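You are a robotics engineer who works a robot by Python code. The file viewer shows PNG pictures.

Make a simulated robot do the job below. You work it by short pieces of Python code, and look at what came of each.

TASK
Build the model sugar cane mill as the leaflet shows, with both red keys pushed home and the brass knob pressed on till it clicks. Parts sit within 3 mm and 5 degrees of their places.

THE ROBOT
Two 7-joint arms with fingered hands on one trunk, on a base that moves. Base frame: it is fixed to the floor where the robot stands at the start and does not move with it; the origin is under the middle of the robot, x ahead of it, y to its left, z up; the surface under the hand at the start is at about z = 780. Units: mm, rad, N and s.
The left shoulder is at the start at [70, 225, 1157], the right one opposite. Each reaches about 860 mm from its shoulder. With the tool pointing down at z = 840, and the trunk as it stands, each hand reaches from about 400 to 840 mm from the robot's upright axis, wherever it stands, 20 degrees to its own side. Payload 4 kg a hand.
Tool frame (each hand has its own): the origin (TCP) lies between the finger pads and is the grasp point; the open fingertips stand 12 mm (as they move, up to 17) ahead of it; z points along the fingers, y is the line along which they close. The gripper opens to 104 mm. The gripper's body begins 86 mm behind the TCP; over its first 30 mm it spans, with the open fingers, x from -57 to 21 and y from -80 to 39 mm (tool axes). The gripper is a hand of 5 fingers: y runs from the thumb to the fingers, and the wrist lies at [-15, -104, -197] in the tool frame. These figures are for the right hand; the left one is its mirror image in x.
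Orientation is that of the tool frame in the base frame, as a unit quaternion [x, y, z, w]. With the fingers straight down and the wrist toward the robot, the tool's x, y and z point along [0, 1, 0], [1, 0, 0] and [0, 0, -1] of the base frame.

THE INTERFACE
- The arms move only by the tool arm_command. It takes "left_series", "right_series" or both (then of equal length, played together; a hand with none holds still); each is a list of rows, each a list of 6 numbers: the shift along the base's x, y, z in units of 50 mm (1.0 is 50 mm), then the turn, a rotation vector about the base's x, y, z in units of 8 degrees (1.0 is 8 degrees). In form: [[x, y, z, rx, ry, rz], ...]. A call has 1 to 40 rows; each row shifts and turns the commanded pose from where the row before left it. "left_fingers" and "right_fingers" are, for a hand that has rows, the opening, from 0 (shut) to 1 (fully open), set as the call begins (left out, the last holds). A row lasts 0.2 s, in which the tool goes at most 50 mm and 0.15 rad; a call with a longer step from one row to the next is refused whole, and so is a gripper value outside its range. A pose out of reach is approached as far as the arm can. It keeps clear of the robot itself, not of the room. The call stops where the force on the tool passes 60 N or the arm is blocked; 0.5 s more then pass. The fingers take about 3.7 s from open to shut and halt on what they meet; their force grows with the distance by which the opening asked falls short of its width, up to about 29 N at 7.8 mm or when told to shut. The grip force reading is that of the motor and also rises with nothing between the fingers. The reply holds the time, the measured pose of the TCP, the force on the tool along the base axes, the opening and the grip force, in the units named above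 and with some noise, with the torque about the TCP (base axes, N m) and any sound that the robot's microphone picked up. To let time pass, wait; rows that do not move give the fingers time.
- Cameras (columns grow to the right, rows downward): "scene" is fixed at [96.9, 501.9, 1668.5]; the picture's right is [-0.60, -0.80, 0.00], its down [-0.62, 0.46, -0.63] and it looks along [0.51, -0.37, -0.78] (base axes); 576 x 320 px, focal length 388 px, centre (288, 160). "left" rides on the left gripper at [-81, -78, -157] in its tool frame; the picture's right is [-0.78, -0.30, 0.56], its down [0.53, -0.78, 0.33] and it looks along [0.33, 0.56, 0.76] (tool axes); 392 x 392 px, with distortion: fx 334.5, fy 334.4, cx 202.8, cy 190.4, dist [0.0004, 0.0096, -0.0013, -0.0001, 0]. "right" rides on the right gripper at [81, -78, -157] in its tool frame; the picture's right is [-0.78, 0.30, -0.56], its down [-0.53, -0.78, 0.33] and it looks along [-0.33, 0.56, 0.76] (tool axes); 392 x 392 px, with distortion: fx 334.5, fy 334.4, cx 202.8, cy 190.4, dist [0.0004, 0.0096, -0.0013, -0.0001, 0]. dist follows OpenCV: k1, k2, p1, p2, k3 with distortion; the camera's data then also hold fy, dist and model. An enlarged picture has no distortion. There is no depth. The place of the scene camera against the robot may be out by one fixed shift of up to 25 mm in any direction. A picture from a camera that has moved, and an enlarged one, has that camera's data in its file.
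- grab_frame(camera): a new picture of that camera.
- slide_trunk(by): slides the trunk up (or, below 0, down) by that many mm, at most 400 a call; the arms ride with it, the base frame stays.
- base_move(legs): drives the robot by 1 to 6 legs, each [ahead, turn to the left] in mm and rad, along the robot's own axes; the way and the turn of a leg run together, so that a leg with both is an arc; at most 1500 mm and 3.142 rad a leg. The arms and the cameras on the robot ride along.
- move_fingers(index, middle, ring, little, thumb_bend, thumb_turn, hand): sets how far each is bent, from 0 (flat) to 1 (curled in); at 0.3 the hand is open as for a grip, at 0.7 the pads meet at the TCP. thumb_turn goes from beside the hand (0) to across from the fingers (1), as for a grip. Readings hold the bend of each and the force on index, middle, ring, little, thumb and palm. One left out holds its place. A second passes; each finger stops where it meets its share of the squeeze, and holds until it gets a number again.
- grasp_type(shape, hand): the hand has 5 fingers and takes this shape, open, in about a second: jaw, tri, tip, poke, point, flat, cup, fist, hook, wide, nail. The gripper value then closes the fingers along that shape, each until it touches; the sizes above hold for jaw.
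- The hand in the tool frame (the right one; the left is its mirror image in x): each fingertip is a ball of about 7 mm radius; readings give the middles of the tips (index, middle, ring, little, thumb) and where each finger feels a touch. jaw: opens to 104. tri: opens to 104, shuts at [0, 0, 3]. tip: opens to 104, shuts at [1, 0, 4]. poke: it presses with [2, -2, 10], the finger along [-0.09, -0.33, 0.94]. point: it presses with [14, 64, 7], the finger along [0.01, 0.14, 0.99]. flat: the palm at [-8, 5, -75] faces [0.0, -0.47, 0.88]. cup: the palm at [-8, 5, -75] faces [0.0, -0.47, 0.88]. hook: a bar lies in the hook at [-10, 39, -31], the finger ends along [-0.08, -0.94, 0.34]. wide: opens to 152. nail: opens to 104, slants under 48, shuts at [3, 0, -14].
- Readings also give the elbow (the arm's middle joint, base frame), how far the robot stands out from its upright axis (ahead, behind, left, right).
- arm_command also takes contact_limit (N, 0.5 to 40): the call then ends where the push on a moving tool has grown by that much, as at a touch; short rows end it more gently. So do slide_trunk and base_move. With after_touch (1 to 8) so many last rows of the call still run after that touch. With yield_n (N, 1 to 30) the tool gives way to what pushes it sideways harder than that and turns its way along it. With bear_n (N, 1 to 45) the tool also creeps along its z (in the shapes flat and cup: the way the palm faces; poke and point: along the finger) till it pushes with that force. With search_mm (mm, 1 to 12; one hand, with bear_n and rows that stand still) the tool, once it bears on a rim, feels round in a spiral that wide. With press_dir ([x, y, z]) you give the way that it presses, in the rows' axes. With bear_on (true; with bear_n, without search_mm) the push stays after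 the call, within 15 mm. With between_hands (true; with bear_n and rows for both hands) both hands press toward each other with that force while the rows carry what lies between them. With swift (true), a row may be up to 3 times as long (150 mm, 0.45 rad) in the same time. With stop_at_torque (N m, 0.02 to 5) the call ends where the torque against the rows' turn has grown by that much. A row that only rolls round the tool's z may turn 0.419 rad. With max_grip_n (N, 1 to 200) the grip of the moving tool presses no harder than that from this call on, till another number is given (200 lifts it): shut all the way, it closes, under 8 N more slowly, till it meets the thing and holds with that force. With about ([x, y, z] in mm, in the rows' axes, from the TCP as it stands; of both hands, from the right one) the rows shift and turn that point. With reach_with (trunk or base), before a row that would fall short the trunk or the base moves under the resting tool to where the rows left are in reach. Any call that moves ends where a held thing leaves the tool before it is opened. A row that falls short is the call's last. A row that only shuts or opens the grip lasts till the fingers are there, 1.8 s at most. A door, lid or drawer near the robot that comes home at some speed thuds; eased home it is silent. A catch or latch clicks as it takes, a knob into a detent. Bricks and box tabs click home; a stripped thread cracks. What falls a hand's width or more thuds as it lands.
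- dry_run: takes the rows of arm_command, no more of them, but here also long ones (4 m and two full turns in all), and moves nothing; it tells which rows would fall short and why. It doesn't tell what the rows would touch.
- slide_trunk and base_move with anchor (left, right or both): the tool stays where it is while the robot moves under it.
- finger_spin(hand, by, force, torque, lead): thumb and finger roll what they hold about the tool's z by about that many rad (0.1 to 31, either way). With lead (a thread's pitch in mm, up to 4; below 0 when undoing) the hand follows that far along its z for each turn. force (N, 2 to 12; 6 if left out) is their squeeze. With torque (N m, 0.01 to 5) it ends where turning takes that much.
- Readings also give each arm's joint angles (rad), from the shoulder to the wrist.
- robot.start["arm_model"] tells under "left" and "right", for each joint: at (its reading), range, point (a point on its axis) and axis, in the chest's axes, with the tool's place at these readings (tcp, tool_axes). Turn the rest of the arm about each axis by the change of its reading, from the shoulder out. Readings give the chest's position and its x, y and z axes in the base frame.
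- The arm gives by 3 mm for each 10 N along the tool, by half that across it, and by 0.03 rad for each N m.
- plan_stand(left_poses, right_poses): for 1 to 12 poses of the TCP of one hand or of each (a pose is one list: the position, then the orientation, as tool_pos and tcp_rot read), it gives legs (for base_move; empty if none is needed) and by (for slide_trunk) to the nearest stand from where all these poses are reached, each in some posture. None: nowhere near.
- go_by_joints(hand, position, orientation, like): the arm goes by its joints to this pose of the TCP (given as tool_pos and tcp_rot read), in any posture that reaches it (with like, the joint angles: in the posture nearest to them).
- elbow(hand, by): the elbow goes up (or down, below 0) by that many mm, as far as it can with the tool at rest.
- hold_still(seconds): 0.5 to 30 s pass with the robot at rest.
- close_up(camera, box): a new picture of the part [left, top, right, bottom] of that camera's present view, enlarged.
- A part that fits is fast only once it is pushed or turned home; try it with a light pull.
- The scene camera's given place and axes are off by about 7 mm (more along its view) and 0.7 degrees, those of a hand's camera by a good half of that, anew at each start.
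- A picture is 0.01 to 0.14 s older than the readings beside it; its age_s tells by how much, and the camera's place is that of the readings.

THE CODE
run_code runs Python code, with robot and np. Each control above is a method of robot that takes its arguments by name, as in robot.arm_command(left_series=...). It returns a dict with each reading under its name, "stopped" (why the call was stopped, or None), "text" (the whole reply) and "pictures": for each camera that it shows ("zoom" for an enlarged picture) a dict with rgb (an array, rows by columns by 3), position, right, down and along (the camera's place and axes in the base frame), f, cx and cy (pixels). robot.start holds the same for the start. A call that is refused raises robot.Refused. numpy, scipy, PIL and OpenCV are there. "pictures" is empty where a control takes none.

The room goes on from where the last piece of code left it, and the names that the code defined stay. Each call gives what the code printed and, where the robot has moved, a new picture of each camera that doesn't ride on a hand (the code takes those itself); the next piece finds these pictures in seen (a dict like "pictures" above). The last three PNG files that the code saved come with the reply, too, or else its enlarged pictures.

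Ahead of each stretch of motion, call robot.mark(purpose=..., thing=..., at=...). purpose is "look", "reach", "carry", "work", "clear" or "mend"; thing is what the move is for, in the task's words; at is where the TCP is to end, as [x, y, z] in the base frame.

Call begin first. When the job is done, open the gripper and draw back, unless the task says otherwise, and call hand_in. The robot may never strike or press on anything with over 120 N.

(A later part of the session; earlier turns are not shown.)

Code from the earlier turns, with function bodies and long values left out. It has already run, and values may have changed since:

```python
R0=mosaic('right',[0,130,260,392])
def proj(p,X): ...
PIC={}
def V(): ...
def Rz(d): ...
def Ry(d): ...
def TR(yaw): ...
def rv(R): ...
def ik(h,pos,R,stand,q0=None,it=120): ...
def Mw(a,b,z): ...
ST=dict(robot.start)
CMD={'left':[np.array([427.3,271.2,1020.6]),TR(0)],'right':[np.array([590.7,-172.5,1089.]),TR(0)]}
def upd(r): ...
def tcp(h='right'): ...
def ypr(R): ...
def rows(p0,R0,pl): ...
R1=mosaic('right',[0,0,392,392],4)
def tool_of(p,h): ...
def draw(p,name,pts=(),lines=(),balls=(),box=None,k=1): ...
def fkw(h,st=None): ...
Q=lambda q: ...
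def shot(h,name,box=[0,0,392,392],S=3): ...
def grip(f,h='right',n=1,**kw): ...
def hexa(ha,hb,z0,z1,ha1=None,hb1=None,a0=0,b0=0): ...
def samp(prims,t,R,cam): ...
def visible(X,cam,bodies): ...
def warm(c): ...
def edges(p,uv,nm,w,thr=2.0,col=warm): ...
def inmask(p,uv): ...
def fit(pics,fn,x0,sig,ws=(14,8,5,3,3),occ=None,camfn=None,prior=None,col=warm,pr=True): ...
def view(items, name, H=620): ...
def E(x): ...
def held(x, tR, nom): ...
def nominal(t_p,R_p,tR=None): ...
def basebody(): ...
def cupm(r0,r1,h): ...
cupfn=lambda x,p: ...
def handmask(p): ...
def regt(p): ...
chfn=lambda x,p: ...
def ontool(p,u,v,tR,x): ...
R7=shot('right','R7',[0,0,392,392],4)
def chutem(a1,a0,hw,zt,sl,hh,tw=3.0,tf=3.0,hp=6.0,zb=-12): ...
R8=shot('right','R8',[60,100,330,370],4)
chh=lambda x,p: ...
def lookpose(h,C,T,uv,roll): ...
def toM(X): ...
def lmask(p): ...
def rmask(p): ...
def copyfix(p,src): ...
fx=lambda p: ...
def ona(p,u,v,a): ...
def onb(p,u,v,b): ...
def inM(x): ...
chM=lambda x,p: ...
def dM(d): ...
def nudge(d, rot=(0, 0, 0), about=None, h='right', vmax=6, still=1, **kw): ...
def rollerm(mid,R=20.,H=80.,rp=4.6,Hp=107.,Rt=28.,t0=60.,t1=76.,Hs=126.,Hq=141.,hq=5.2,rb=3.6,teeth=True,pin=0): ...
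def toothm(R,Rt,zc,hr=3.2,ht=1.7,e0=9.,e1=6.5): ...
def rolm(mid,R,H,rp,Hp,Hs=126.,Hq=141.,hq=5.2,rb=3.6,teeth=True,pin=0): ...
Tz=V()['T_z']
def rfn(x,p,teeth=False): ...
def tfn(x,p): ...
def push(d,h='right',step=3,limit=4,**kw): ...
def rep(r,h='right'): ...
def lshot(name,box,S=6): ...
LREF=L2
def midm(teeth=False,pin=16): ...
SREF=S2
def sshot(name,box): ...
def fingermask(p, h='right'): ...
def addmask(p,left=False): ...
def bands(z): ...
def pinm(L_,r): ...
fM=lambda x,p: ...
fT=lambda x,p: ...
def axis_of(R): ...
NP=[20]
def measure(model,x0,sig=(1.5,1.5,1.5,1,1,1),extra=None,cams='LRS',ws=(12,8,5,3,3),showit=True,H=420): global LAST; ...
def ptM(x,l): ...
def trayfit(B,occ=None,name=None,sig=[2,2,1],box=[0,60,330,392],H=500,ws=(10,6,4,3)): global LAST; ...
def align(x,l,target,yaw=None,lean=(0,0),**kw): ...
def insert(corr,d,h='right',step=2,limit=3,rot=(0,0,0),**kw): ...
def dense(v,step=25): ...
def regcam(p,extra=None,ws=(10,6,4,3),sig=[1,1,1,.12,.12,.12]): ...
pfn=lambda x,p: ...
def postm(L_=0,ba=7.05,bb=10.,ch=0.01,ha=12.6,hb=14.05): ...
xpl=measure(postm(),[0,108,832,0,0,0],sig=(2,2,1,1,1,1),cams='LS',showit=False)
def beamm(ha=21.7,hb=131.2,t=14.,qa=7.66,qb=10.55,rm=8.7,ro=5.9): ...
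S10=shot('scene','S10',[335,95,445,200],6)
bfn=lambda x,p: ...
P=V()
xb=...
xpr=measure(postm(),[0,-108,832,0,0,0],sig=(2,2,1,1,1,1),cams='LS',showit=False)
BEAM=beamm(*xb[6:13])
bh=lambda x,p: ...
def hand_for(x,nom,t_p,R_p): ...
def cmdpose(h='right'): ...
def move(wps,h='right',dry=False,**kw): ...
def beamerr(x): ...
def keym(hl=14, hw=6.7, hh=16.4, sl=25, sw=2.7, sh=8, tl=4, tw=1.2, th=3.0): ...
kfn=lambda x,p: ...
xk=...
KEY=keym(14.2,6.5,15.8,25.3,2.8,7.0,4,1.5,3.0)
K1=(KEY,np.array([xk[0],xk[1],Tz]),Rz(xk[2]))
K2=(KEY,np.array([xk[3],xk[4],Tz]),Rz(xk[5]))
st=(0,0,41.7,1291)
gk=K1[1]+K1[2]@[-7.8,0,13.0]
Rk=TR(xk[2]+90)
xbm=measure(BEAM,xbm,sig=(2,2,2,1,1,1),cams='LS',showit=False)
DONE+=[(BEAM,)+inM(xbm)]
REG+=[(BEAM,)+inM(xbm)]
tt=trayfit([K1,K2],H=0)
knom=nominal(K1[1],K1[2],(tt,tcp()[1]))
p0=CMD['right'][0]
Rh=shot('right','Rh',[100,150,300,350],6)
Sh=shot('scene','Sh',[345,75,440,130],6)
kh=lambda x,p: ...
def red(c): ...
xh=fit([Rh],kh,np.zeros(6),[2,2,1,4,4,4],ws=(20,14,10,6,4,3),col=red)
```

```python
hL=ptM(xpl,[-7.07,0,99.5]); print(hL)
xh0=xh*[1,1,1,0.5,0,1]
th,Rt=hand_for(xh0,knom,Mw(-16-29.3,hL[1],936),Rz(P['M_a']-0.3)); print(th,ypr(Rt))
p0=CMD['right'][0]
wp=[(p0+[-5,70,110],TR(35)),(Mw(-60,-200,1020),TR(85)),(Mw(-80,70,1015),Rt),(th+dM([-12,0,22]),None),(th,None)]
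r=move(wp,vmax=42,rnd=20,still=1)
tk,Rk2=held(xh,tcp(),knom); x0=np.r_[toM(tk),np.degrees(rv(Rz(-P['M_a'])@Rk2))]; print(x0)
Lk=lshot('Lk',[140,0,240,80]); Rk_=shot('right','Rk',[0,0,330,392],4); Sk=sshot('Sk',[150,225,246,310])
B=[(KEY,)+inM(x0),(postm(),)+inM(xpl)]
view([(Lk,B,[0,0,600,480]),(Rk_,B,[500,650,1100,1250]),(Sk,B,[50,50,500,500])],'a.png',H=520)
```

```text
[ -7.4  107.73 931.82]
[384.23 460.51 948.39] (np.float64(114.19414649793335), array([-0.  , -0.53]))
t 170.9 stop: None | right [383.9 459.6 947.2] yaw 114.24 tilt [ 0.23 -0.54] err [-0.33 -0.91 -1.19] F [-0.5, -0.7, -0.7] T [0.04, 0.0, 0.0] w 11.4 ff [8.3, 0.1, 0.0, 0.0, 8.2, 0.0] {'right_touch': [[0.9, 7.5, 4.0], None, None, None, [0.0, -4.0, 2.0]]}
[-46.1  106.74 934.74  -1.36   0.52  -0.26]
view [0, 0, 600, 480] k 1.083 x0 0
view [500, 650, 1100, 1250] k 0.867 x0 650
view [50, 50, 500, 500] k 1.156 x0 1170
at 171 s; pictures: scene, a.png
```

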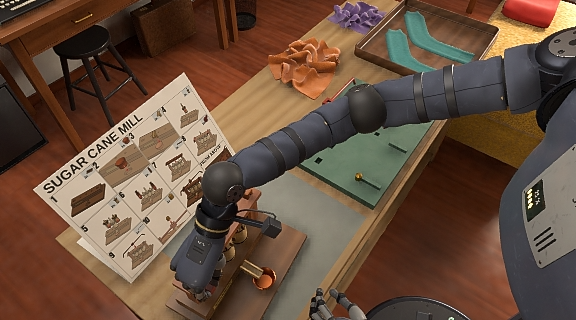

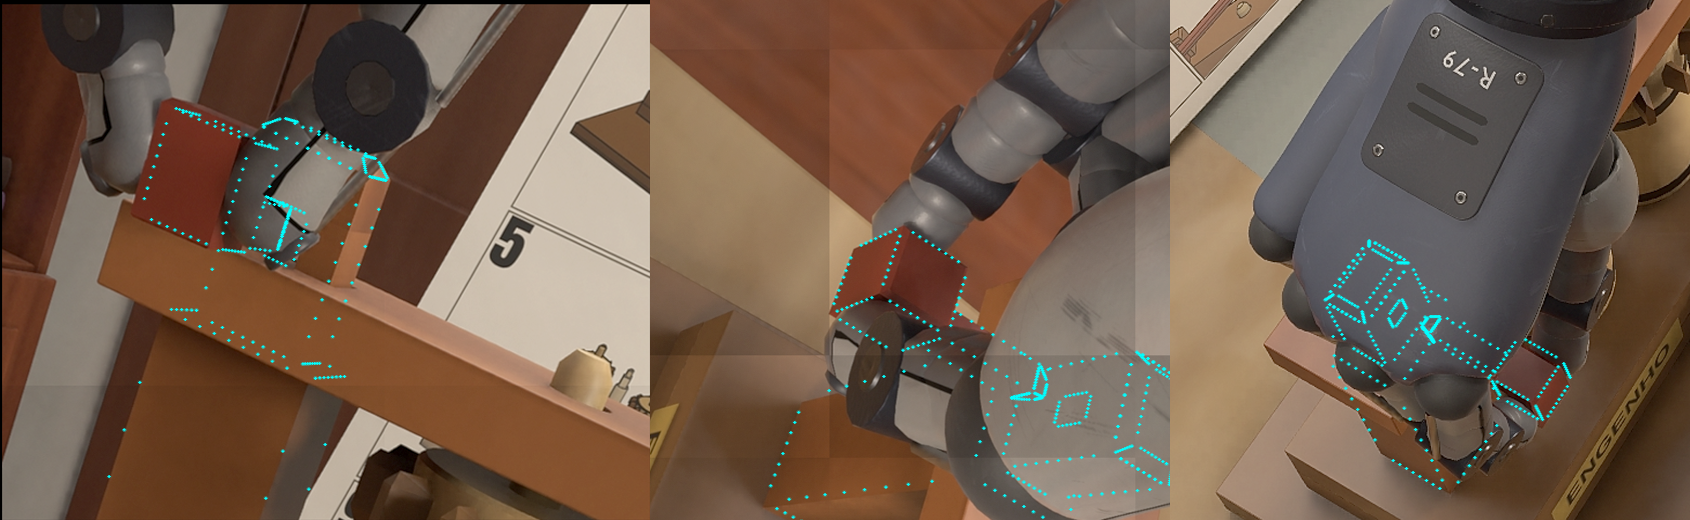

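```python
def keym2(hl=14.2,hw=6.5,hh=16.3,c=0.8,sl=25.3,sw=2.8,sh0=7.,sh1=7.,tl=4,tw=1.5,tz0=1.2,tz1=5.):
    tip=np.array([[sl,sw,0],[sl,-sw,0],[sl,-sw,sh1],[sl,sw,sh1],[sl+tl,tw,tz0],[sl+tl,-tw,tz0],[sl+tl,-tw,tz1],[sl+tl,tw,tz1]],float)
    sk=np.array([[0,sw,0],[0,-sw,0],[0,-sw,sh0],[0,sw,sh0]]+tip[:4].tolist(),float)
    return [hexa(hl/2,hw,c*0.6,hh-c,a0=-hl/2),hexa(hl/2,hw,hh-c,hh,hl/2-c,hw-c,a0=-hl/2),('hex',sk),('hex',tip)]
Ra,Rb_=PIC[f'R{NP[0]-1}'],PIC[f'R{NP[0]}']; R8['hide']=[]
pics=[R0,R1,R7,R8,S10,Ra,Rb_]
def kfn2(x,p):
    j=[i for i,q in enumerate(pics) if q is p][0]; sh=x[18+3*j:21+3*j]
    return [(keym2(*x[6:18]),np.array([x[i],x[i+1],Tz])+sh,Rz(x[i+2])) for i in (0,3)]
x0_=np.r_[xk[:6],14.2,6.5,16.2,0.8,25.3,2.8,7.5,6.8,4,1.5,1.2,5,np.zeros(15),0.09,0.11,0.36,0.67,-0.61,0.6]
xk2=fit(pics,kfn2,x0_,np.r_[[1,1,1]*2,.5,.3,1,.3,1,.3,2,2,1,.5,1,1,[0.4]*21],ws=(6,5,4,3,3),col=red,pr=False); print(xk2[:18])
KEY=keym2(*xk2[6:18])
Rk6=shot('right','Rk6',[100,150,300,350],6)
xa=fit([Rh],kh,xh,[2,2,1,4,4,4],ws=(8,6,4,3),col=red); xb_=fit([Rk6],kh,xa,[2,2,1,4,4,4],ws=(8,6,4,3),col=red)
Sh['hide']=[]
xj=fit([Rh,Sh],lambda x,p:[(KEY,held(x,p['tcpR'],knom)[0]+(x[6:9] if p is Sh else 0),held(x,p['tcpR'],knom)[1])],np.r_[xa,0,0,0],[2,2,1,4,4,4,1,1,1],ws=(8,6,4,3),col=red)
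view([(Rh,kh(xj,Rh),[427,431,875,805]),(Rk6,kh(xj,Rk6),[427,431,875,805]),(R8,kfn2(xk2,R8),[150,760,500,1080])],'a.png',H=430)
```

```text
[ 601.05 -270.33  -67.99  556.06 -242.69   82.72   14.1     6.55   16.88    1.02   25.28    2.85    7.88    7.7     4.      1.43    1.39    5.29]
fit [0.55 0.35 0.51 1.06 1.88 0.04] sd [0.25 0.23 0.45 0.28 0.39 0.22] n [140] med 0.19
fit [ 0.65  0.36  0.5   1.11  2.17 -0.27] sd [0.25 0.23 0.45 0.27 0.41 0.21] n [147] med 0.24
fit [ 0.56  0.34  0.49  1.14  1.89  0.11  0.22  0.37 -0.25] sd [0.24 0.22 0.43 0.23 0.36 0.19 0.44 0.66 0.67] n [140, 205] med 0.20
view [427, 431, 875, 805] k 1.150 x0 0
view [427, 431, 875, 805] k 1.150 x0 515
view [150, 760, 500, 1080] k 1.344 x0 1030
at 171 s; pictures: a.png
```

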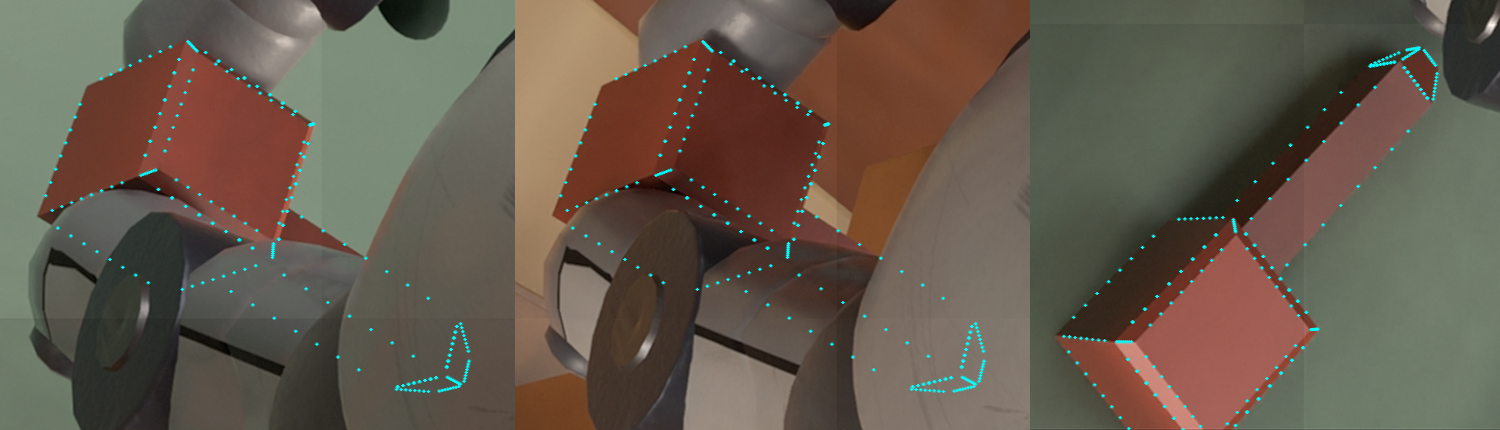

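```python
def newLref():
    global LREF
    NP[0]+=1; p=shot('left',f'L{NP[0]}',[100,0,392,320],4); addmask(p); regcam(p,DONE); old=LREF; LREF=p
    X=[Mw(0,108,940),Mw(0,-108,940)]; print('shift px',(proj(p['fix'],X)/4+p['box'][:2])-(proj(old['fix'],X)/old['S']+old['box'][:2]))
newLref()
def measkey(x0,sig=(2,2,2,.4,.4,.4),H=330,cams='LRS',ws=(14,10,6,4,3)):
    x0=np.array(x0,float); B=[(KEY,)+inM(x0)]; NP[0]+=1; n=NP[0]; pics=[]
    def bx(ref,W,Hh,m):
        uv=proj(ref['fix'],Mw(*x0[:3]))/ref['S']+ref['box'][:2]; return [int(max(0,uv[0]-m)),int(max(0,uv[1]-m)),int(min(W,uv[0]+m)),int(min(Hh,uv[1]+m))]
    if 'L' in cams: pics.append(lshot(f'L{n}',bx(LREF,392,392,40)))
    if 'R' in cams: pics.append(shot('right',f'R{n}',[0,0,392,392],4))
    if 'S' in cams: pics.append(sshot(f'S{n}',bx(SREF,576,320,26)))
    for p in pics:
        addmask(p)
        if p['cam']=='right': regcam(p,B+DONE)
        p['hide']=[]
    x=fit(pics,lambda x,p:[(KEY,)+inM(x)],x0,sig,ws=ws,col=red2,occ=lambda p:DONE)
    global LAST; LAST=pics
    if H: view([(p,[(KEY,)+inM(x)],None) for p in pics],'a.png',H=H)
    print('tip',ptM(x,[29.3,0,0])); return x
def red2(c): return (c[...,0]>1.7*c[...,1]+2)&(c[...,2]>0.55*c[...,1])
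def predM(x,nom):
    t,R=held(x,tcp(),nom); return np.r_[toM(t),np.degrees(rv(Rz(-V()['M_a'])@R))]
xh=(xj[:6]+xb_)/2; x0=predM(xh,knom); print(x0)
xq=measkey(x0)
```

```text
fit [-0.23  0.37 -0.11 -0.01 -0.03 -0.12] sd [0.38 0.44 0.15 0.06 0.05 0.03] n [1266] med 0.37
shift px [[ 0.15 -0.02]
 [ 0.19  0.01]]
[-46.48 106.21 934.95  -1.82   0.42  -1.05]
fit [-0.24 -1.35  1.33 -0.06  0.07 -0.13] sd [0.27 0.33 0.24 0.06 0.06 0.06] n [250] med 0.63
fit [-46.68 107.9  934.44  -1.83   0.36  -1.23] sd [0.08 0.09 0.07 0.28 0.27 0.24] n [92, 134, 127] med 0.42
view [132, 50, 352, 270] k 1.500 x0 0
view [670, 869, 995, 1154] k 1.158 x0 330
view [36, 69, 242, 241] k 1.919 x0 706
tip [-17.39 107.27 934.26]
at 171 s; pictures: a.png
```

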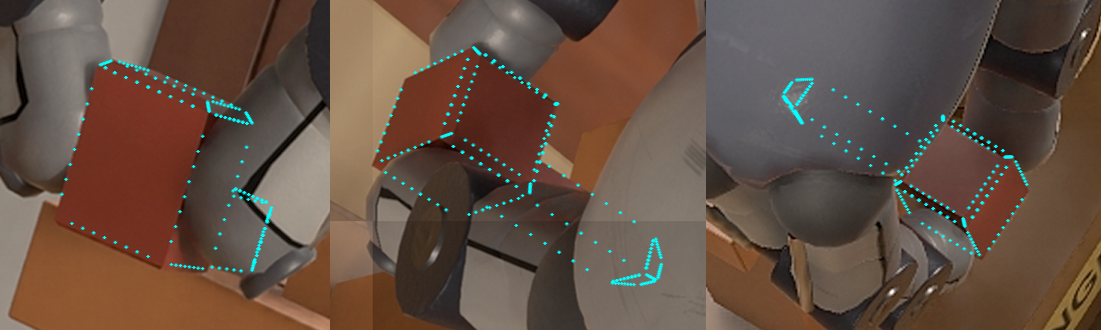

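```python
ns=[k for k,p in PIC.items() if p['cam'] in('left','scene') and k[1:].isdigit() and int(k[1:])>NP[0]-6]; print([(k,PIC[k]['box']) for k in ns])
Lb,Sb=PIC[ns[0]],PIC[ns[1]]
def tenon(kb,k0,k1):
    pr=postm(); pr[3]=('loop',np.array([[-7.07,kb,k0],[-7.07,-kb,k0],[-7.07,-kb,k1],[-7.07,kb,k1]])); return pr
pf=lambda x,p:[(tenon(*x[12:15]),)+inM(x[i:i+6]) for i in (0,6)]
oc=[b for b in DONE if len(b[0])!=4 or b[0][3][0]!='loop']
x=fit([Lb,Sb],pf,np.r_[xpl,xpr,3.05,99.5,108.3],[1,1,.2,.3,.3,.5]*2+[.3,1,1],ws=(6,4,3,3),occ=lambda p:oc)
xpl,xpr=x[:6],x[6:12]; hL=ptM(xpl,[-7.07,0,x[13]]); hR=ptM(xpr,[-7.07,0,x[13]]); print(hL,hR,'top',x[14]+x[2],'beam top',ptM(xbm,[0,108,xb[8]]))
ul=proj(fx(Lb),Mw(*hL)); ur=proj(fx(Lb),Mw(*hR))
view([(Lb,pf(x,0),[ul[0]-80,ul[1]-110,ul[0]+110,ul[1]+70]),(Lb,pf(x,0),[ur[0]-90,ur[1]-140,ur[0]+130,ur[1]+70])],'a.png',H=400)
```

```text
[('L56', [132, 8, 392, 169]), ('S56', [157, 170, 275, 309]), ('L57', [133, 8, 392, 169]), ('S57', [157, 170, 275, 309]), ('L60', [100, 0, 392, 320]), ('L61', [132, 0, 212, 76]), ('S61', [182, 261, 234, 313])]
fit [  -0.66  107.7   832.21    0.05    0.25   -0.29   -0.18 -108.45  832.26   -0.03    0.27   -0.14    3.24   99.38  108.59] sd [0.2  0.1  0.04 0.06 0.11 0.27 0.3  0.2  0.06 0.12 0.25 0.33 0.07 0.16 0.1 ] n [303, 214] med 0.25
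[ -7.29 107.64 931.62] [  -6.77 -108.37  931.67] top 940.7998809793262 beam top [  0.03 107.44 931.75]
view [221, 83, 411, 263] k 2.222 x0 0
view [1289, 561, 1509, 771] k 1.905 x0 422
at 171 s; pictures: a.png
```

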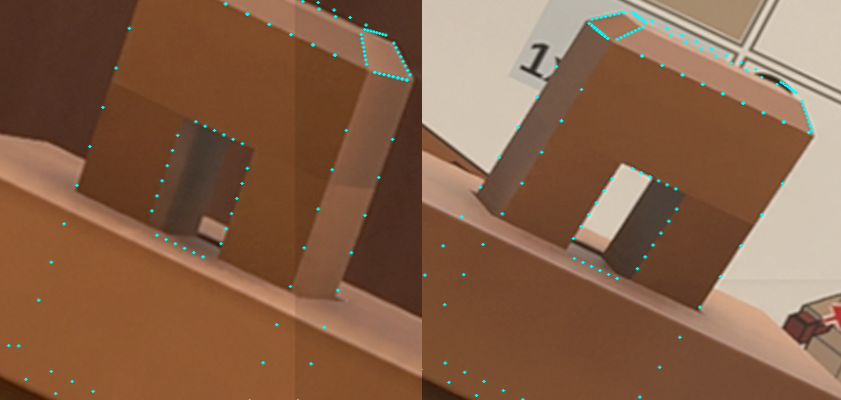

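```python
DONE=oc+[(postm(),)+inM(xpl),(postm(),)+inM(xpr)]
x0=align(xq,[29.3,0,0],[-10.5,107.64,932.9],-0.2,vmax=4)
xq=measkey(x0,sig=(2,2,2,.6,.6,.6),H=260)
```

```text
t 172.1 stop: None | right [390.7 462.5 945.9] yaw 115.29 tilt [1.81 0.29] err [-0.02 -0.27 -0.83] F [-0.2, 0.0, -0.5] T [0.02, 0.0, -0.02] w 11.4 ff [8.1, 0.1, 0.1, 0.0, 8.2, 0.0] {'right_touch': [[2.3, 7.7, 4.0], None, None, None, [0.6, -4.7, 1.8]]}
fit [-0.58 -0.77  0.79 -0.12  0.06 -0.08] sd [0.25 0.33 0.27 0.06 0.06 0.06] n [252] med 0.64
fit [-39.43 107.12 933.32  -0.08   0.16  -0.16] sd [0.09 0.11 0.07 0.34 0.3  0.3 ] n [91, 136, 134] med 0.49
view [146, 64, 359, 280] k 1.204 x0 0
view [670, 869, 997, 1154] k 0.912 x0 256
view [37, 65, 244, 234] k 1.538 x0 554
tip [-10.13 107.04 933.24]
at 172 s; pictures: scene, a.png
```

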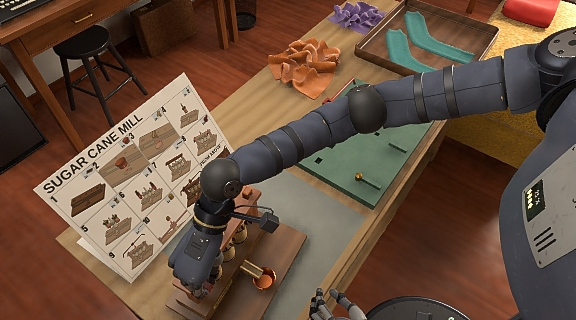

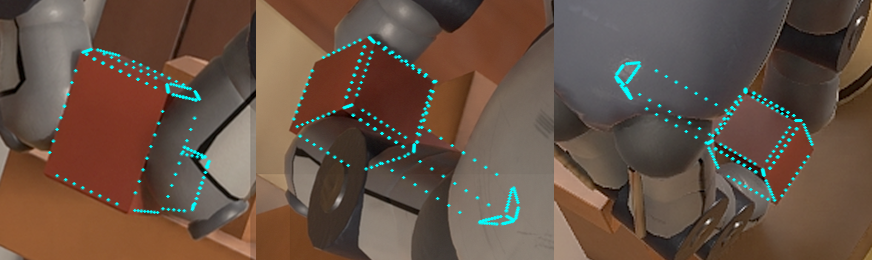

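```python
robot.mark(purpose='work',thing='first red key',at=(CMD['right'][0]+dM([32.5,0.5,-0.7])).tolist())
t0=tcp()[0]
r=insert([1,0.55,-0.7],[32,0,0],step=2,limit=4)
x0=xq.copy(); x0[:3]+=toM(tcp()[0])-toM(t0)
xq=measkey(x0,sig=(3,2,2,2,2,2),H=300,ws=(20,14,10,6,4,3))
```

```text
t 175.9 stop: None | right [418.7 477.  944.4] yaw 115.29 tilt [1.73 0.15] err [-1.68 -0.23 -1.63] F [1.0, -0.8, 0.5] T [-0.02, 0.02, -0.03] w 11.4 ff [7.9, 0.1, 0.0, 0.0, 7.9, 0.0] {'right_touch': [[0.8, 6.8, 4.1], None, None, None, [1.3, -6.0, 3.3]]}
went 31.5
fit [-0.53 -0.6   0.26 -0.1   0.12 -0.04] sd [0.16 0.19 0.18 0.05 0.04 0.04] n [320] med 0.47
fit [ -8.08 107.79 931.98   0.1    0.1   -2.37] sd [0.1  0.14 0.08 0.4  0.36 0.37] n [96, 134, 118] med 0.36
view [153, 85, 358, 290] k 1.463 x0 0
view [668, 868, 992, 1161] k 1.024 x0 300
view [44, 63, 246, 234] k 1.754 x0 631
tip [ 21.2  106.58 931.93]
at 176 s; pictures: scene, a.png
```

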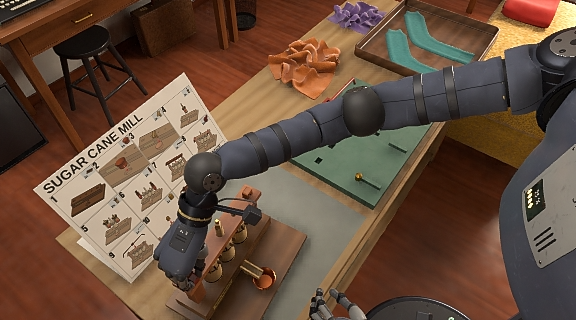

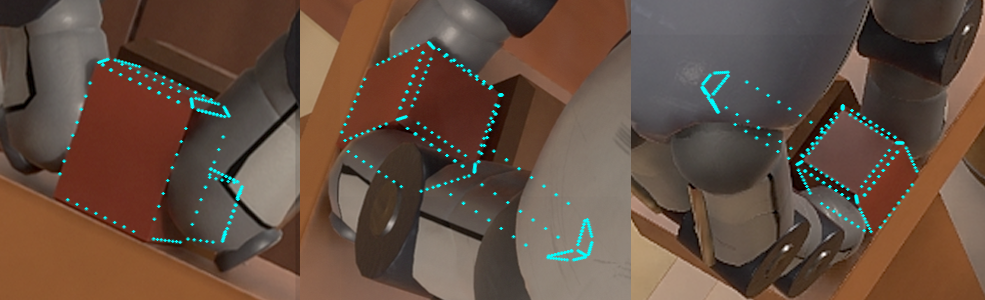

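```python
r=push(dM([4.5,0,0]),step=0.75,limit=4.5); print([l for l in r['text'].split('\n') if 'sound' in l or 'click' in l or 'heard' in l])
x0=xq.copy(); x0[0]+=1
xq=measkey(x0,sig=(3,2,2,2,2,2),H=300)
```

```text
t 177.5 stop: None | right [423.7 478.1 945.2] yaw 115.29 tilt [1.84 0.18] err [-0.76 -1.04 -0.83] F [-1.1, -0.1, 0.1] T [0.04, 0.03, 0.01] w 11.4 ff [7.9, 0.0, 0.1, 0.1, 7.8, 0.0] {'right_touch': [[1.1, 7.6, 3.7], None, None, None, [0.7, -5.8, 3.0]]}
went 5.0
[]
fit [-0.29  0.15  0.81  0.06  0.04  0.12] sd [0.25 0.24 0.26 0.06 0.06 0.06] n [184] med 0.88
fit [ -7.54 106.56 932.98  -0.22   0.44  -0.19] sd [0.15 0.16 0.11 0.49 0.55 0.43] n [88, 68, 64] med 0.76
view [158, 83, 355, 287] k 1.471 x0 0
view [644, 854, 974, 1142] k 1.042 x0 289
view [42, 61, 247, 228] k 1.796 x0 632
tip [ 21.76 106.46 932.75]
at 178 s; pictures: scene, a.png
```

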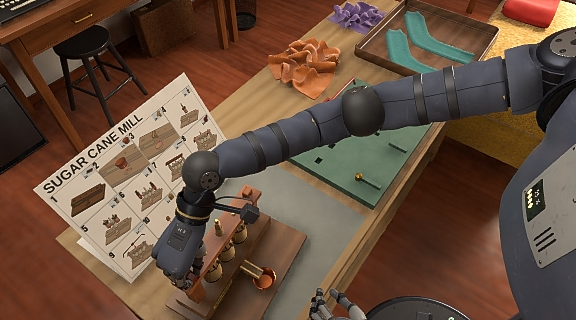

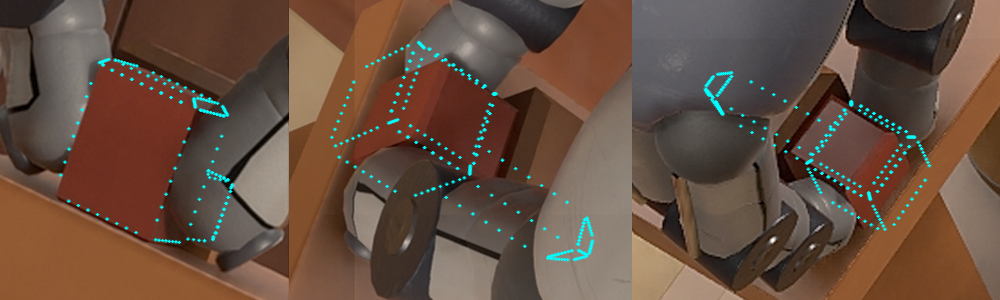

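```python
Lk,Rk_,Sk=LAST
REGs=REG; REG=[]; addmask(Rk_); regcam(Rk_,DONE+[(KEY,)+inM(xq)]); REG=REGs; 
hid={id(p):fingermask(p) for p in LAST}; Rk_['hide']=[]
x=fit(LAST,lambda x,p:[(KEY,)+inM(x)],[-3.7,107.3,932.4,0,0,-1],(2,2,2,2,2,2),ws=(14,10,6,4,3),col=red2); xq=x
for p in LAST: p['hide']=hid[id(p)]
ff=lambda x,p:[(postm(),)+inM(x[:6]),(BEAM,)+inM(x[6:])]
x=fit(LAST,ff,np.r_[xpl+[0,0,.3,0,1.8,0],xbm+[1.8,0,.3,0,1,-0.7]],[1,1,1,2,2,1]*2,ws=(14,10,6,4,3),occ=lambda p:[(KEY,)+inM(xq)])
print('tenon face',ptM(x[:6],[-7.07,0,100]),ptM(x[:6],[-7.07,0,115]),'key',ptM(xq,[0,0,0]),ptM(xq,[0,0,15]))
Rk6=shot('right','Rk6',[150,180,280,310],6)
view([(Rk6,None,[150,200,600,650]),(Sk,None,[40,40,260,260])],'a.png',H=520)
```

```text
fit [ 0.01 -0.24  0.06  0.02  0.04  0.04] sd [0.55 0.55 0.97 0.09 0.09 0.08] n [57] med 0.47
fit [ -3.04 107.49 932.03   1.31   1.8   -2.01] sd [0.11 0.15 0.08 0.47 0.34 0.36] n [85, 138, 141] med 0.88
fit [ -0.01 107.77 831.87   0.13   2.43  -0.98   1.9   -0.93 918.36   0.12   0.63  -0.69] sd [0.12 0.11 0.07 0.07 0.08 0.33 0.18 0.09 0.28 0.16 0.22 0.11] n [94, 132, 85] med 0.43
tenon face [ -2.83 107.63 932.08] [ -2.2  107.59 947.07] key [ -3.04 107.49 932.03] [ -2.57 107.14 947.02]
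view [150, 200, 600, 650] k 1.156 x0 0
view [40, 40, 260, 260] k 2.364 x0 520
at 178 s; pictures: a.png
```

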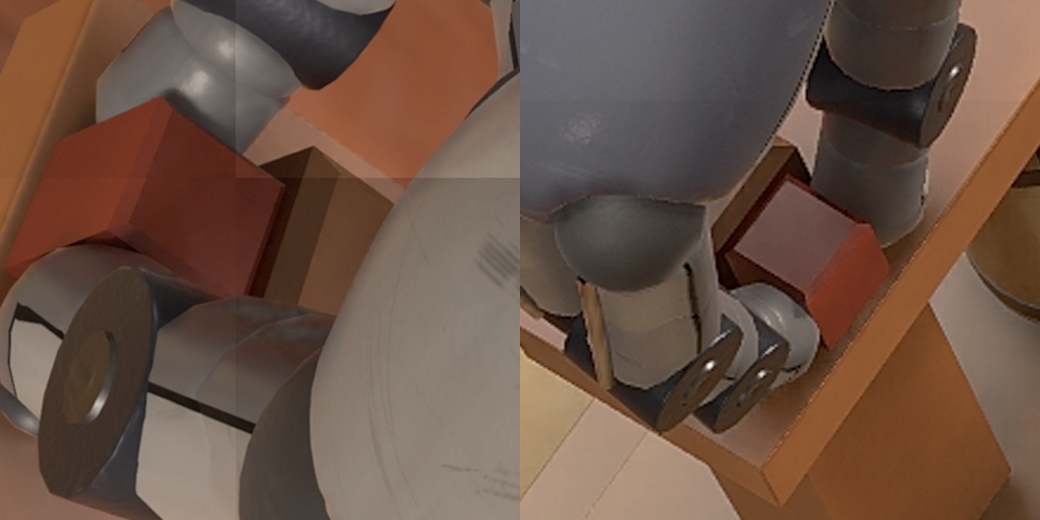

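```python
r=nudge([-3.6,0.2,0],vmax=1.5)
def keypost(xk0,xp0,H=300):
    global REG
    REGs=REG; REG=[]
    try: xk_=measkey(xk0,sig=(3,2,2,2,2,2),H=H,ws=(20,14,10,6,4,3))
    finally: REG=REGs
    for p in LAST: p['hide']=fingermask(p)
    x=fit(LAST,ff,np.r_[xp0,xbm],[1,1,1,2,2,1]*2,ws=(18,14,10,6,4,3),occ=lambda p:[(KEY,)+inM(xk_)])
    print('tenon face',ptM(x[:6],[-7.07,0,100]),'key',ptM(xk_,[0,0,0])); return xk_,x
xq,xf=keypost(xq+[-3.6,0.2,0,-1,-1.5,0],xpl+[0,0,0,0,0.3,0])
```

```text
t 178.6 stop: None | right [420.2 476.9 945.1] yaw 115.29 tilt [1.73 0.15] err [-0.91 -0.89 -0.93] F [-0.3, 0.0, -0.3] T [-0.01, 0.03, 0.0] w 11.4 ff [8.2, 0.0, 0.0, 0.0, 8.2, 0.0] {'right_touch': [[0.9, 7.8, 4.1], None, None, None, [-0.8, -4.9, 2.0]]}
fit [-0.22 -0.18 -0.01 -0.    0.03  0.07] sd [0.55 0.56 0.97 0.1  0.09 0.08] n [56] med 0.38
fit [ -6.31 107.5  932.44  -0.08   0.43  -0.27] sd [0.11 0.17 0.09 0.49 0.39 0.45] n [96, 119, 120] med 0.81
view [155, 84, 352, 288] k 1.471 x0 0
view [671, 869, 995, 1153] k 1.056 x0 289
view [38, 62, 242, 229] k 1.796 x0 631
tip [ 22.99 107.37 932.22]
fit [ -0.14 107.59 831.7   -0.02   0.58  -0.53   0.39  -0.83 918.14  -0.04  -0.17   0.03] sd [0.12 0.11 0.08 0.07 0.08 0.33 0.18 0.09 0.27 0.15 0.22 0.11] n [93, 133, 78] med 0.39
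tenon face [ -6.2  107.69 931.76] key [ -6.31 107.5  932.44]
at 179 s; pictures: scene, a.png
```

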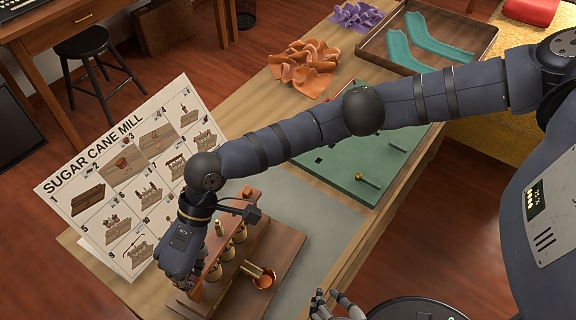

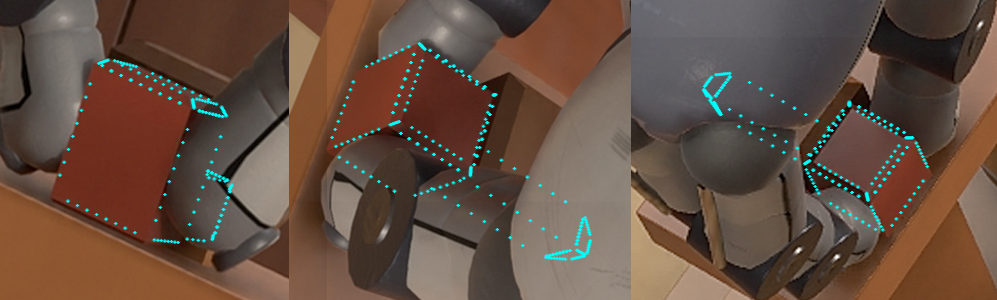

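```python
xk1=xq.copy()
K2=(KEY,np.array([xk2[3],xk2[4],Tz]),Rz(xk2[5])); p0=CMD['right'][0]
def drylong(wps,h='right'):
    pl=[];R=CMD[h][1]
    for p_,R_ in wps:
        R=R if R_ is None else R_; pl.append((np.array(p_,float),R))
    r=robot.dry_run(**{h+'_series':rows(*CMD[h],pl)}); return r['text'].split('\nright fingertips')[0][:330]
g2_=K2[1]+K2[2]@[-7.8,0,13]
for sgn,th_ in [(1,0),(1,-15),(1,20),(-1,20),(-1,30),(-1,40)]:
    Rt_=Rz(xk2[5])@Ry(-th_)@TR(90*sgn); Rm_=Rz(25)@Ry(-th_)@TR(90*sgn)
    w=[(p0+[0,0,70],None),(Mw(-40,-200,1015),None),([570,-200,930],Rt_),(g2_,None),([570,-200,930],None),(Mw(-60,-220,985),Rm_),(Mw(-55,-108,946),None),(Mw(-12,-108,946),None)]
    print(sgn,th_,drylong(w))
```

```text
1 0 every row is in reach
1 -15 every row is in reach
1 20 every row is in reach
-1 20 right hand would fall short: row 6, 7, 8 (row 6: the arm would meet the robot's body; short by 34.0 mm and 0.087 rad; the last pose is in reach with the trunk moved by 50.0 mm; with reach_with the robot looks for a place from which the rows are in reach)
-1 30 right hand would fall short: row 7, 8 (row 7: the arm would meet the robot's body; short by 107.0 mm and 0.0 rad; the last pose is in reach with the trunk moved by 100.0 mm; with reach_with the robot looks for a place from which the rows are in reach)
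-1 40 right hand would fall short: row 7 (row 7: the arm would meet the robot's body; short by 16.0 mm and 0.0 rad; another posture of the arm reaches the last pose; with reach_with the robot looks for a place from which the rows are in reach)
at 179 s; pictures: scene
```

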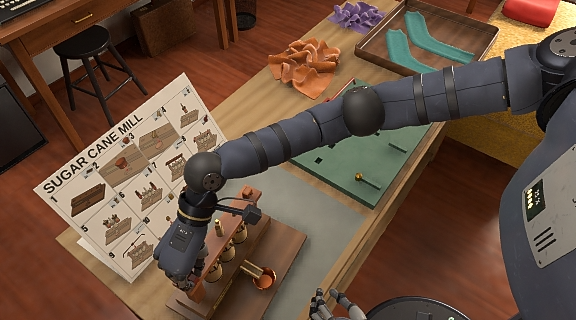

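```python
robot.mark(purpose='clear',thing='first red key',at=(p0+[0,0,70]).tolist())
grip(0.24)
gk=g2_; Rk=TR(xk2[5]+90-0.3)
robot.mark(purpose='reach',thing='second red key',at=gk.tolist())
wp=[(p0+dM([-6,0,80]),None),(Mw(-30,-200,1020),TR(125)),(gk+[0,50,115],TR(168)),(gk+[0,0,32],Rk)]
r=move(wp,vmax=45,still=1)
Lk=lshot('Lk',[140,0,240,80]); Sk=sshot('Sk',[160,250,230,310])
for p in (Lk,Sk): p['hide']=[]
xk1=fit([Lk,Sk],lambda x,p:[(KEY,)+inM(x)],xk1,(2,2,1,2,2,2),col=red2,occ=lambda p:DONE)
xpl=fit([Lk,Sk],lambda x,p:[(postm(),)+inM(x)],xpl,(.3,.3,.2,1,1,1),occ=lambda p:oc+[(KEY,)+inM(xk1)],ws=(8,5,3)); print('tenon face',ptM(xpl,[-7.07,0,100]))
tt=trayfit([K2],H=0); print((tt-gk)@K2[2]); view([(LAST[0],[K2],[300,400,1100,1200]),(Sk,None,[60,60,360,330])],'a.png',H=480)
```

```text
t 180.1 stop: None | right [420.2 477.  945.3] yaw 115.29 tilt [1.73 0.15] err [-0.91 -0.79 -0.73] F [-0.1, 0.8, -0.3] T [-0.04, -0.01, 0.05] w 26.1 ff [0.1, 0.0, 0.0, 0.0, 0.1, 0.0] {'right_mean force': [-0.2, 0.01, 0.17]}
tips [[-0.1, 20.0, 3.7], [-8.1, -4.0, -49.1], [-0.6, -20.3, 3.3]]
t 184.9 stop: None | right [ 553.1 -253.3  844. ] yaw 172.46 tilt [0. 0.] err [-1.97 -2.88 -2.81] F [-0.2, 0.7, -0.8] T [-0.04, 0.03, -0.03] w 25.8 ff [0.0, 0.0, 0.0, 0.1, 0.0, 0.0] {}
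fit [ -7.09 107.75 932.01   0.3   -0.24  -0.36] sd [0.08 0.08 0.06 0.38 0.28 0.2 ] n [125, 209] med 0.29
fit [ -0.49 107.7  832.18   0.06   0.23  -0.69] sd [0.2  0.15 0.05 0.08 0.11 0.38] n [107, 170] med 0.33
tenon face [ -7.16 107.68 932.2 ]
fit [ 0.74 -0.96 -0.39] sd [0.3  0.37 0.79] n [68] med 0.20
true tcp [ 552.36 -252.34  844.39] cmd [ 555.07 -250.42  846.81]
[-2.25  2.45 29.59]
view [300, 400, 1100, 1200] k 0.600 x0 0
view [60, 60, 360, 330] k 1.778 x0 480
at 185 s; pictures: scene, a.png
```

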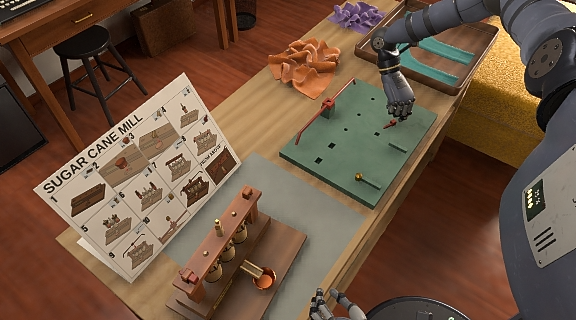

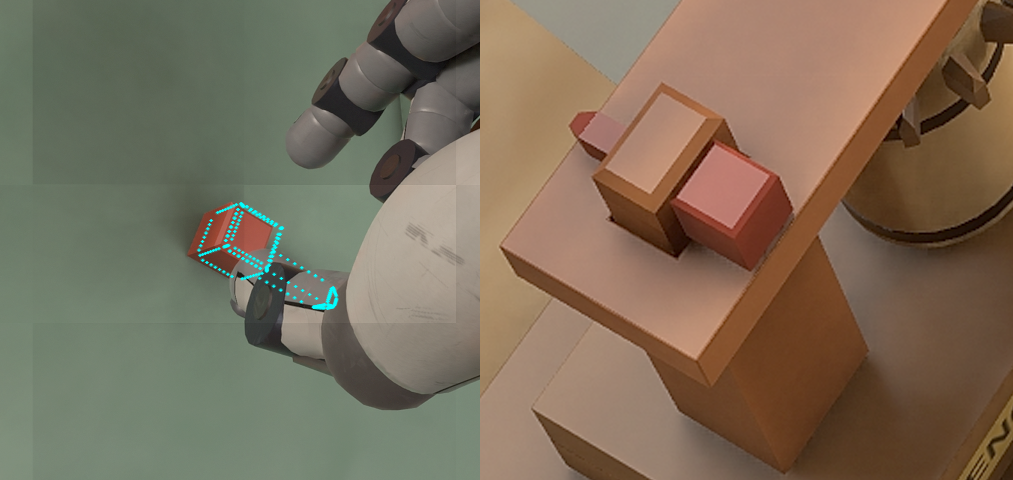

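```python
p=LAST[0]; p['hide']=[]
best=None
for dx in ([0,-3,0],[0,-4,-1],[1,-3,0]):
    x=fit([p],lambda x,p:[(KEY,K2[1]+x,K2[2])],dx,[3,3,1.5],ws=(16,12,8,5,3,3),prior=np.zeros(3),col=red)
Sh=shot('scene','Sh',[360,85,440,140],6)
xs_=fit([Sh],lambda x,p:[(KEY,K2[1]+[x[0],x[1],0],Rz(x[2])@K2[2])],np.zeros(3),[3,3,3],col=red)
print('true',tcp()[0]-x,'own',tool_of(p['orig'],'right')[0],'fk',fkw('right')[0],'dry',cmdpose()[0],'cmd',CMD['right'][0])
tt=tcp()[0]-x
view([(p,[(KEY,K2[1]+x,K2[2])],[550,650,950,1000])],'a.png',H=400)
draw(Sh,'b.png',balls=[(tt+tcp()[1]@np.array(ST['right_fingertips'][i]),7) for i in (0,4)],box=[100,60,380,300],k=2)
```

```text
fit [ 0.4  -2.25 -0.83] sd [0.29 0.37 0.77] n [127] med 0.20
fit [ 0.4  -2.25 -0.83] sd [0.29 0.37 0.77] n [127] med 0.20
fit [ 0.4  -2.25 -0.83] sd [0.29 0.37 0.77] n [127] med 0.20
fit [-0.21  0.73  0.19] sd [0.11 0.13 0.4 ] n [273] med 0.19
true [ 552.7  -251.05  844.83] own [ 552.66 -252.98  843.86] fk [ 552.93 -250.94  844.59] dry [ 554.33 -251.23  845.22] cmd [ 555.07 -250.42  846.81]
view [550, 650, 950, 1000] k 1.143 x0 0
at 185 s; pictures: scene, a.png, b.png
```

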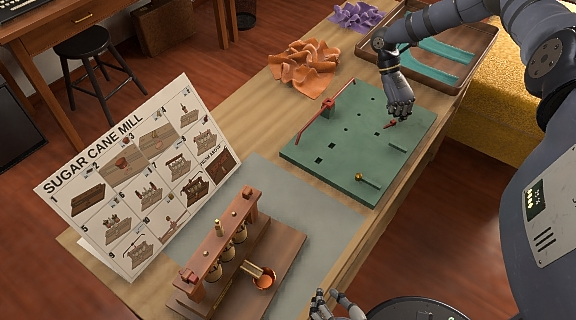

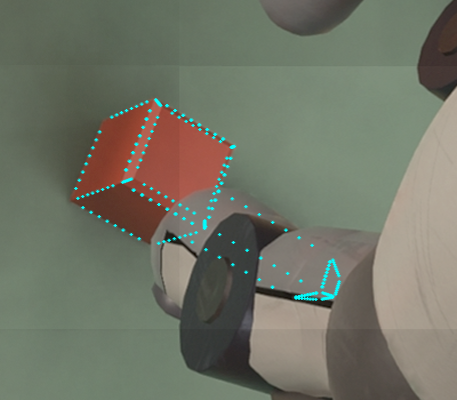

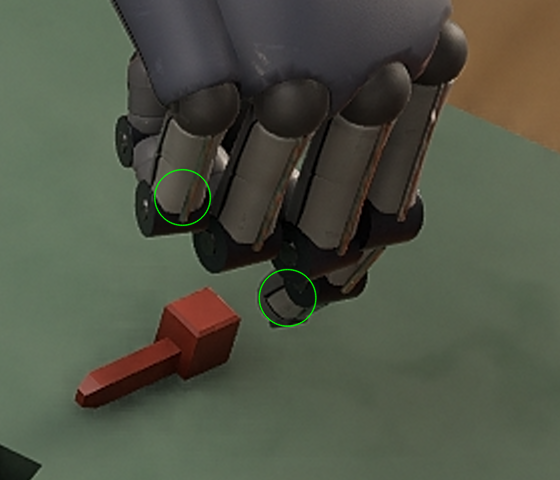

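```python
CMD['right'][0]=CMD['right'][0]+[-0.7,-0.5,-1.0]
DONE=oc+[(postm(),)+inM(xpl),(postm(),)+inM(xpr),(KEY,)+inM(xk1)]
r=move([(gk+[1.0,0,0.5],None)],vmax=10,still=1)
def trayfit(B,occ=None,sig=[3,3,1.5],box=[0,60,330,392],H=400,ws=(14,10,6,4,3),col=warm,mask=True):
    NP[0]+=1; p=shot('right',f'R{NP[0]}',box,4); addmask(p)
    if not mask: p['hide']=[]
    x0=(tcp()[0]-CMD['right'][0])*0.6
    x=fit([p],lambda x,p:[(b[0],b[1]+x,b[2]) for b in B],x0,sig,ws=ws,occ=(lambda p:occ) if occ else None,col=col)
    view([(p,[(b[0],b[1]+x,b[2]) for b in B],None)],'a.png',H=H or 200)
    global LAST; LAST=[p]
    print('true tcp',tcp()[0]-x,'cmd',CMD['right'][0]); return tcp()[0]-x
tt=trayfit([K2],H=330,col=red,mask=False); print((tt-gk)@K2[2])
```

```text
t 186.4 stop: None | right [ 555.9 -250.9  814.7] yaw 172.46 tilt [-0.09 -0.08] err [-0.17 -0.48 -0.61] F [-0.3, -0.3, -0.2] T [0.01, 0.01, -0.03] w 25.8 ff [0.1, 0.1, 0.0, 0.0, 0.0, 0.1] {}
fit [ 1.26 -0.03  0.34] sd [0.26 0.33 0.58] n [173] med 0.33
view [671, 639, 999, 917] k 1.187 x0 0
true tcp [ 554.64 -250.87  814.36] cmd [ 556.07 -250.42  815.31]
[-0.5   0.37 -0.45]
at 186 s; pictures: scene, a.png
```

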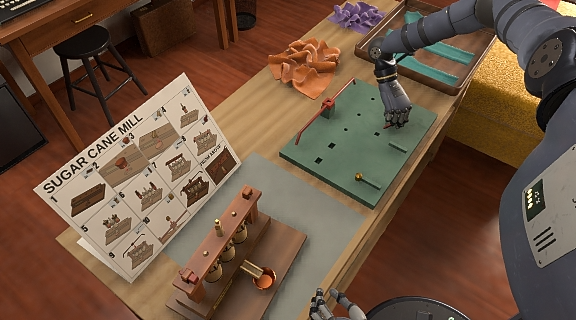

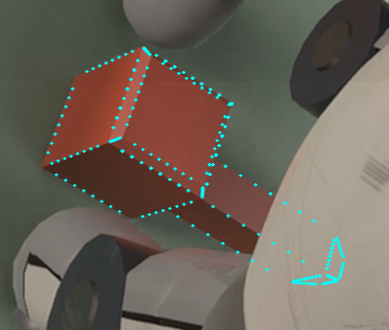

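```python
r=grip(0.0,max_grip_n=10)
assert min(np.array(ST['right_finger forces'])[[0,4]])>3
knom=nominal(K2[1],K2[2],(tt,tcp()[1]))
Rh=shot('right','Rh',[100,150,300,350],6)
xh=fit([Rh],kh,np.zeros(6),[2,2,1,4,4,4],ws=(20,14,10,6,4,3),col=red)
assert np.abs(xh[:3]).max()<2.5 and np.abs(xh[3:]).max()<5
th,Rt=hand_for(xh,knom,Mw(-14-29.3,hR[1],935),Rz(P['M_a']-0.2)); print(th,ypr(Rt))
robot.mark(purpose='carry',thing='second red key',at=th.tolist())
p0=CMD['right'][0]
wp=[(p0+[0,0,45],None),(p0+[0,90,130],TR(155)),(th+dM([-15,-70,35]),Rt),(th+dM([-10,0,14]),None),(th,None)]
r=move(wp,vmax=38,rnd=18,still=1)
Rh=shot('right','Rh',[100,150,300,350],6)
xh=fit([Rh],kh,xh,[2,2,1,4,4,4],ws=(14,10,6,4,3),col=red); x0=predM(xh,knom); print(x0)
xq=measkey(x0,sig=(2,2,2,.6,.6,.6),H=300,ws=(18,14,10,6,4,3))
```

```text
t 187.9 stop: None | right [ 555.9 -251.   814.9] yaw 172.46 tilt [-0.09 -0.08] err [-0.17 -0.58 -0.41] F [-0.6, 0.8, 0.2] T [0.01, 0.0, -0.03] w 10.0 ff [9.4, 0.0, 0.0, 0.0, 9.3, 0.0] {'right_mean force': [-0.04, -0.02, 0.39], 'right_touch': [[1.2, 4.8, 3.1], None, None, None, [0.1, -7.9, 2.1]]}
tips [[1.0, 8.6, 3.8], [-9.0, -2.9, -51.3], [-0.4, -12.9, 1.6]]
fit [-1.5   0.43  0.7   1.21  1.34  3.57] sd [0.27 0.26 0.5  0.34 0.4  0.24] n [138] med 0.19
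[476.77 268.29 946.89] (np.float64(111.00238852058028), array([ 1.59, -0.57]))
t 192.1 stop: None | right [477.4 266.8 946.5] yaw 111.09 tilt [ 1.5  -0.54] err [ 0.63 -1.49 -0.39] F [0.3, 0.3, -0.3] T [0.0, 0.01, 0.01] w 7.9 ff [8.8, 0.0, 0.0, 0.1, 8.8, 0.0] {'right_touch': [[2.0, 5.7, 4.6], None, None, None, [0.4, -7.3, 3.3]]}
fit [-0.57  0.52  0.33  7.1   3.31  5.22] sd [0.38 0.35 0.69 0.51 0.5  0.33] n [101] med 0.55
[ -44.72 -109.23  933.48   -1.84    6.      1.59]
fit [-0.28 -1.75  0.35  0.02  0.05 -0.14] sd [0.27 0.27 0.09 0.04 0.04 0.02] n [656] med 0.61
fit [ -45.53 -107.19  933.25   -1.68    5.43    1.27] sd [0.09 0.11 0.06 0.35 0.28 0.33] n [100, 110, 61] med 0.63
view [140, 88, 372, 304] k 1.389 x0 0
view [661, 879, 975, 1143] k 1.136 x0 322
view [48, 85, 241, 229] k 2.083 x0 678
tip [ -16.37 -106.58  930.47]
at 192 s; pictures: scene, a.png
```

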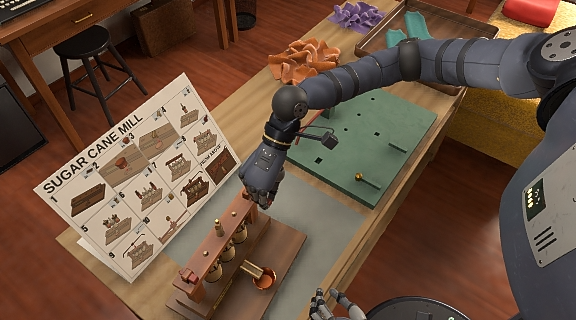

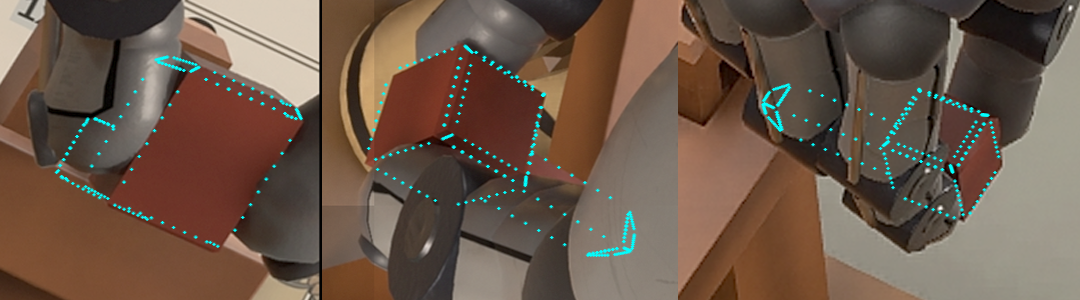

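```python
res=[]
for rx in (-4,2,7,11):
    for rz_ in (2,6,10):
        x=fit([Rh],kh,[-1,0.5,0.5,rx,3,rz_],[2,2,1.5,8,8,8],ws=(14,10,6,4,3,3),col=red2,pr=False)
        uv,e=Rh['dbg']; d=np.sqrt(((uv[:,None]-e[None])**2).sum(2)).min(1); res.append(((d<0.7).sum(),x))
res.sort(key=lambda a:-a[0])
for n_,x in res[:5]: print(n_,x)
xh=res[0][1]; print(predM(xh,knom)); print(ST['right_fingertips'])
view([(Rh,kh(xh,Rh),[400,430,850,800]),(Rh,None,[400,430,850,800])],'a.png',H=600)
```

```text
117 [-0.58  1.22  0.37  1.79  3.02  2.03]
117 [-0.58  1.22  0.37  1.79  3.01  2.04]
117 [-0.58  1.22  0.37  1.8   3.01  2.04]
117 [-0.59  1.22  0.38  1.81  3.02  2.03]
63 [ 0.85 -0.6  -2.04  8.76  1.11  4.65]
[ -44.26 -109.6   934.21   -1.72    0.72   -1.66]
[[2.3, 10.2, 4.6], [-8.5, -1.9, -59.2], [-24.9, -4.4, -65.0], [-36.9, -5.7, -70.3], [0.9, -12.4, 3.1]]
view [400, 430, 850, 800] k 1.622 x0 0
view [400, 430, 850, 800] k 1.622 x0 729
at 192 s; pictures: a.png
```

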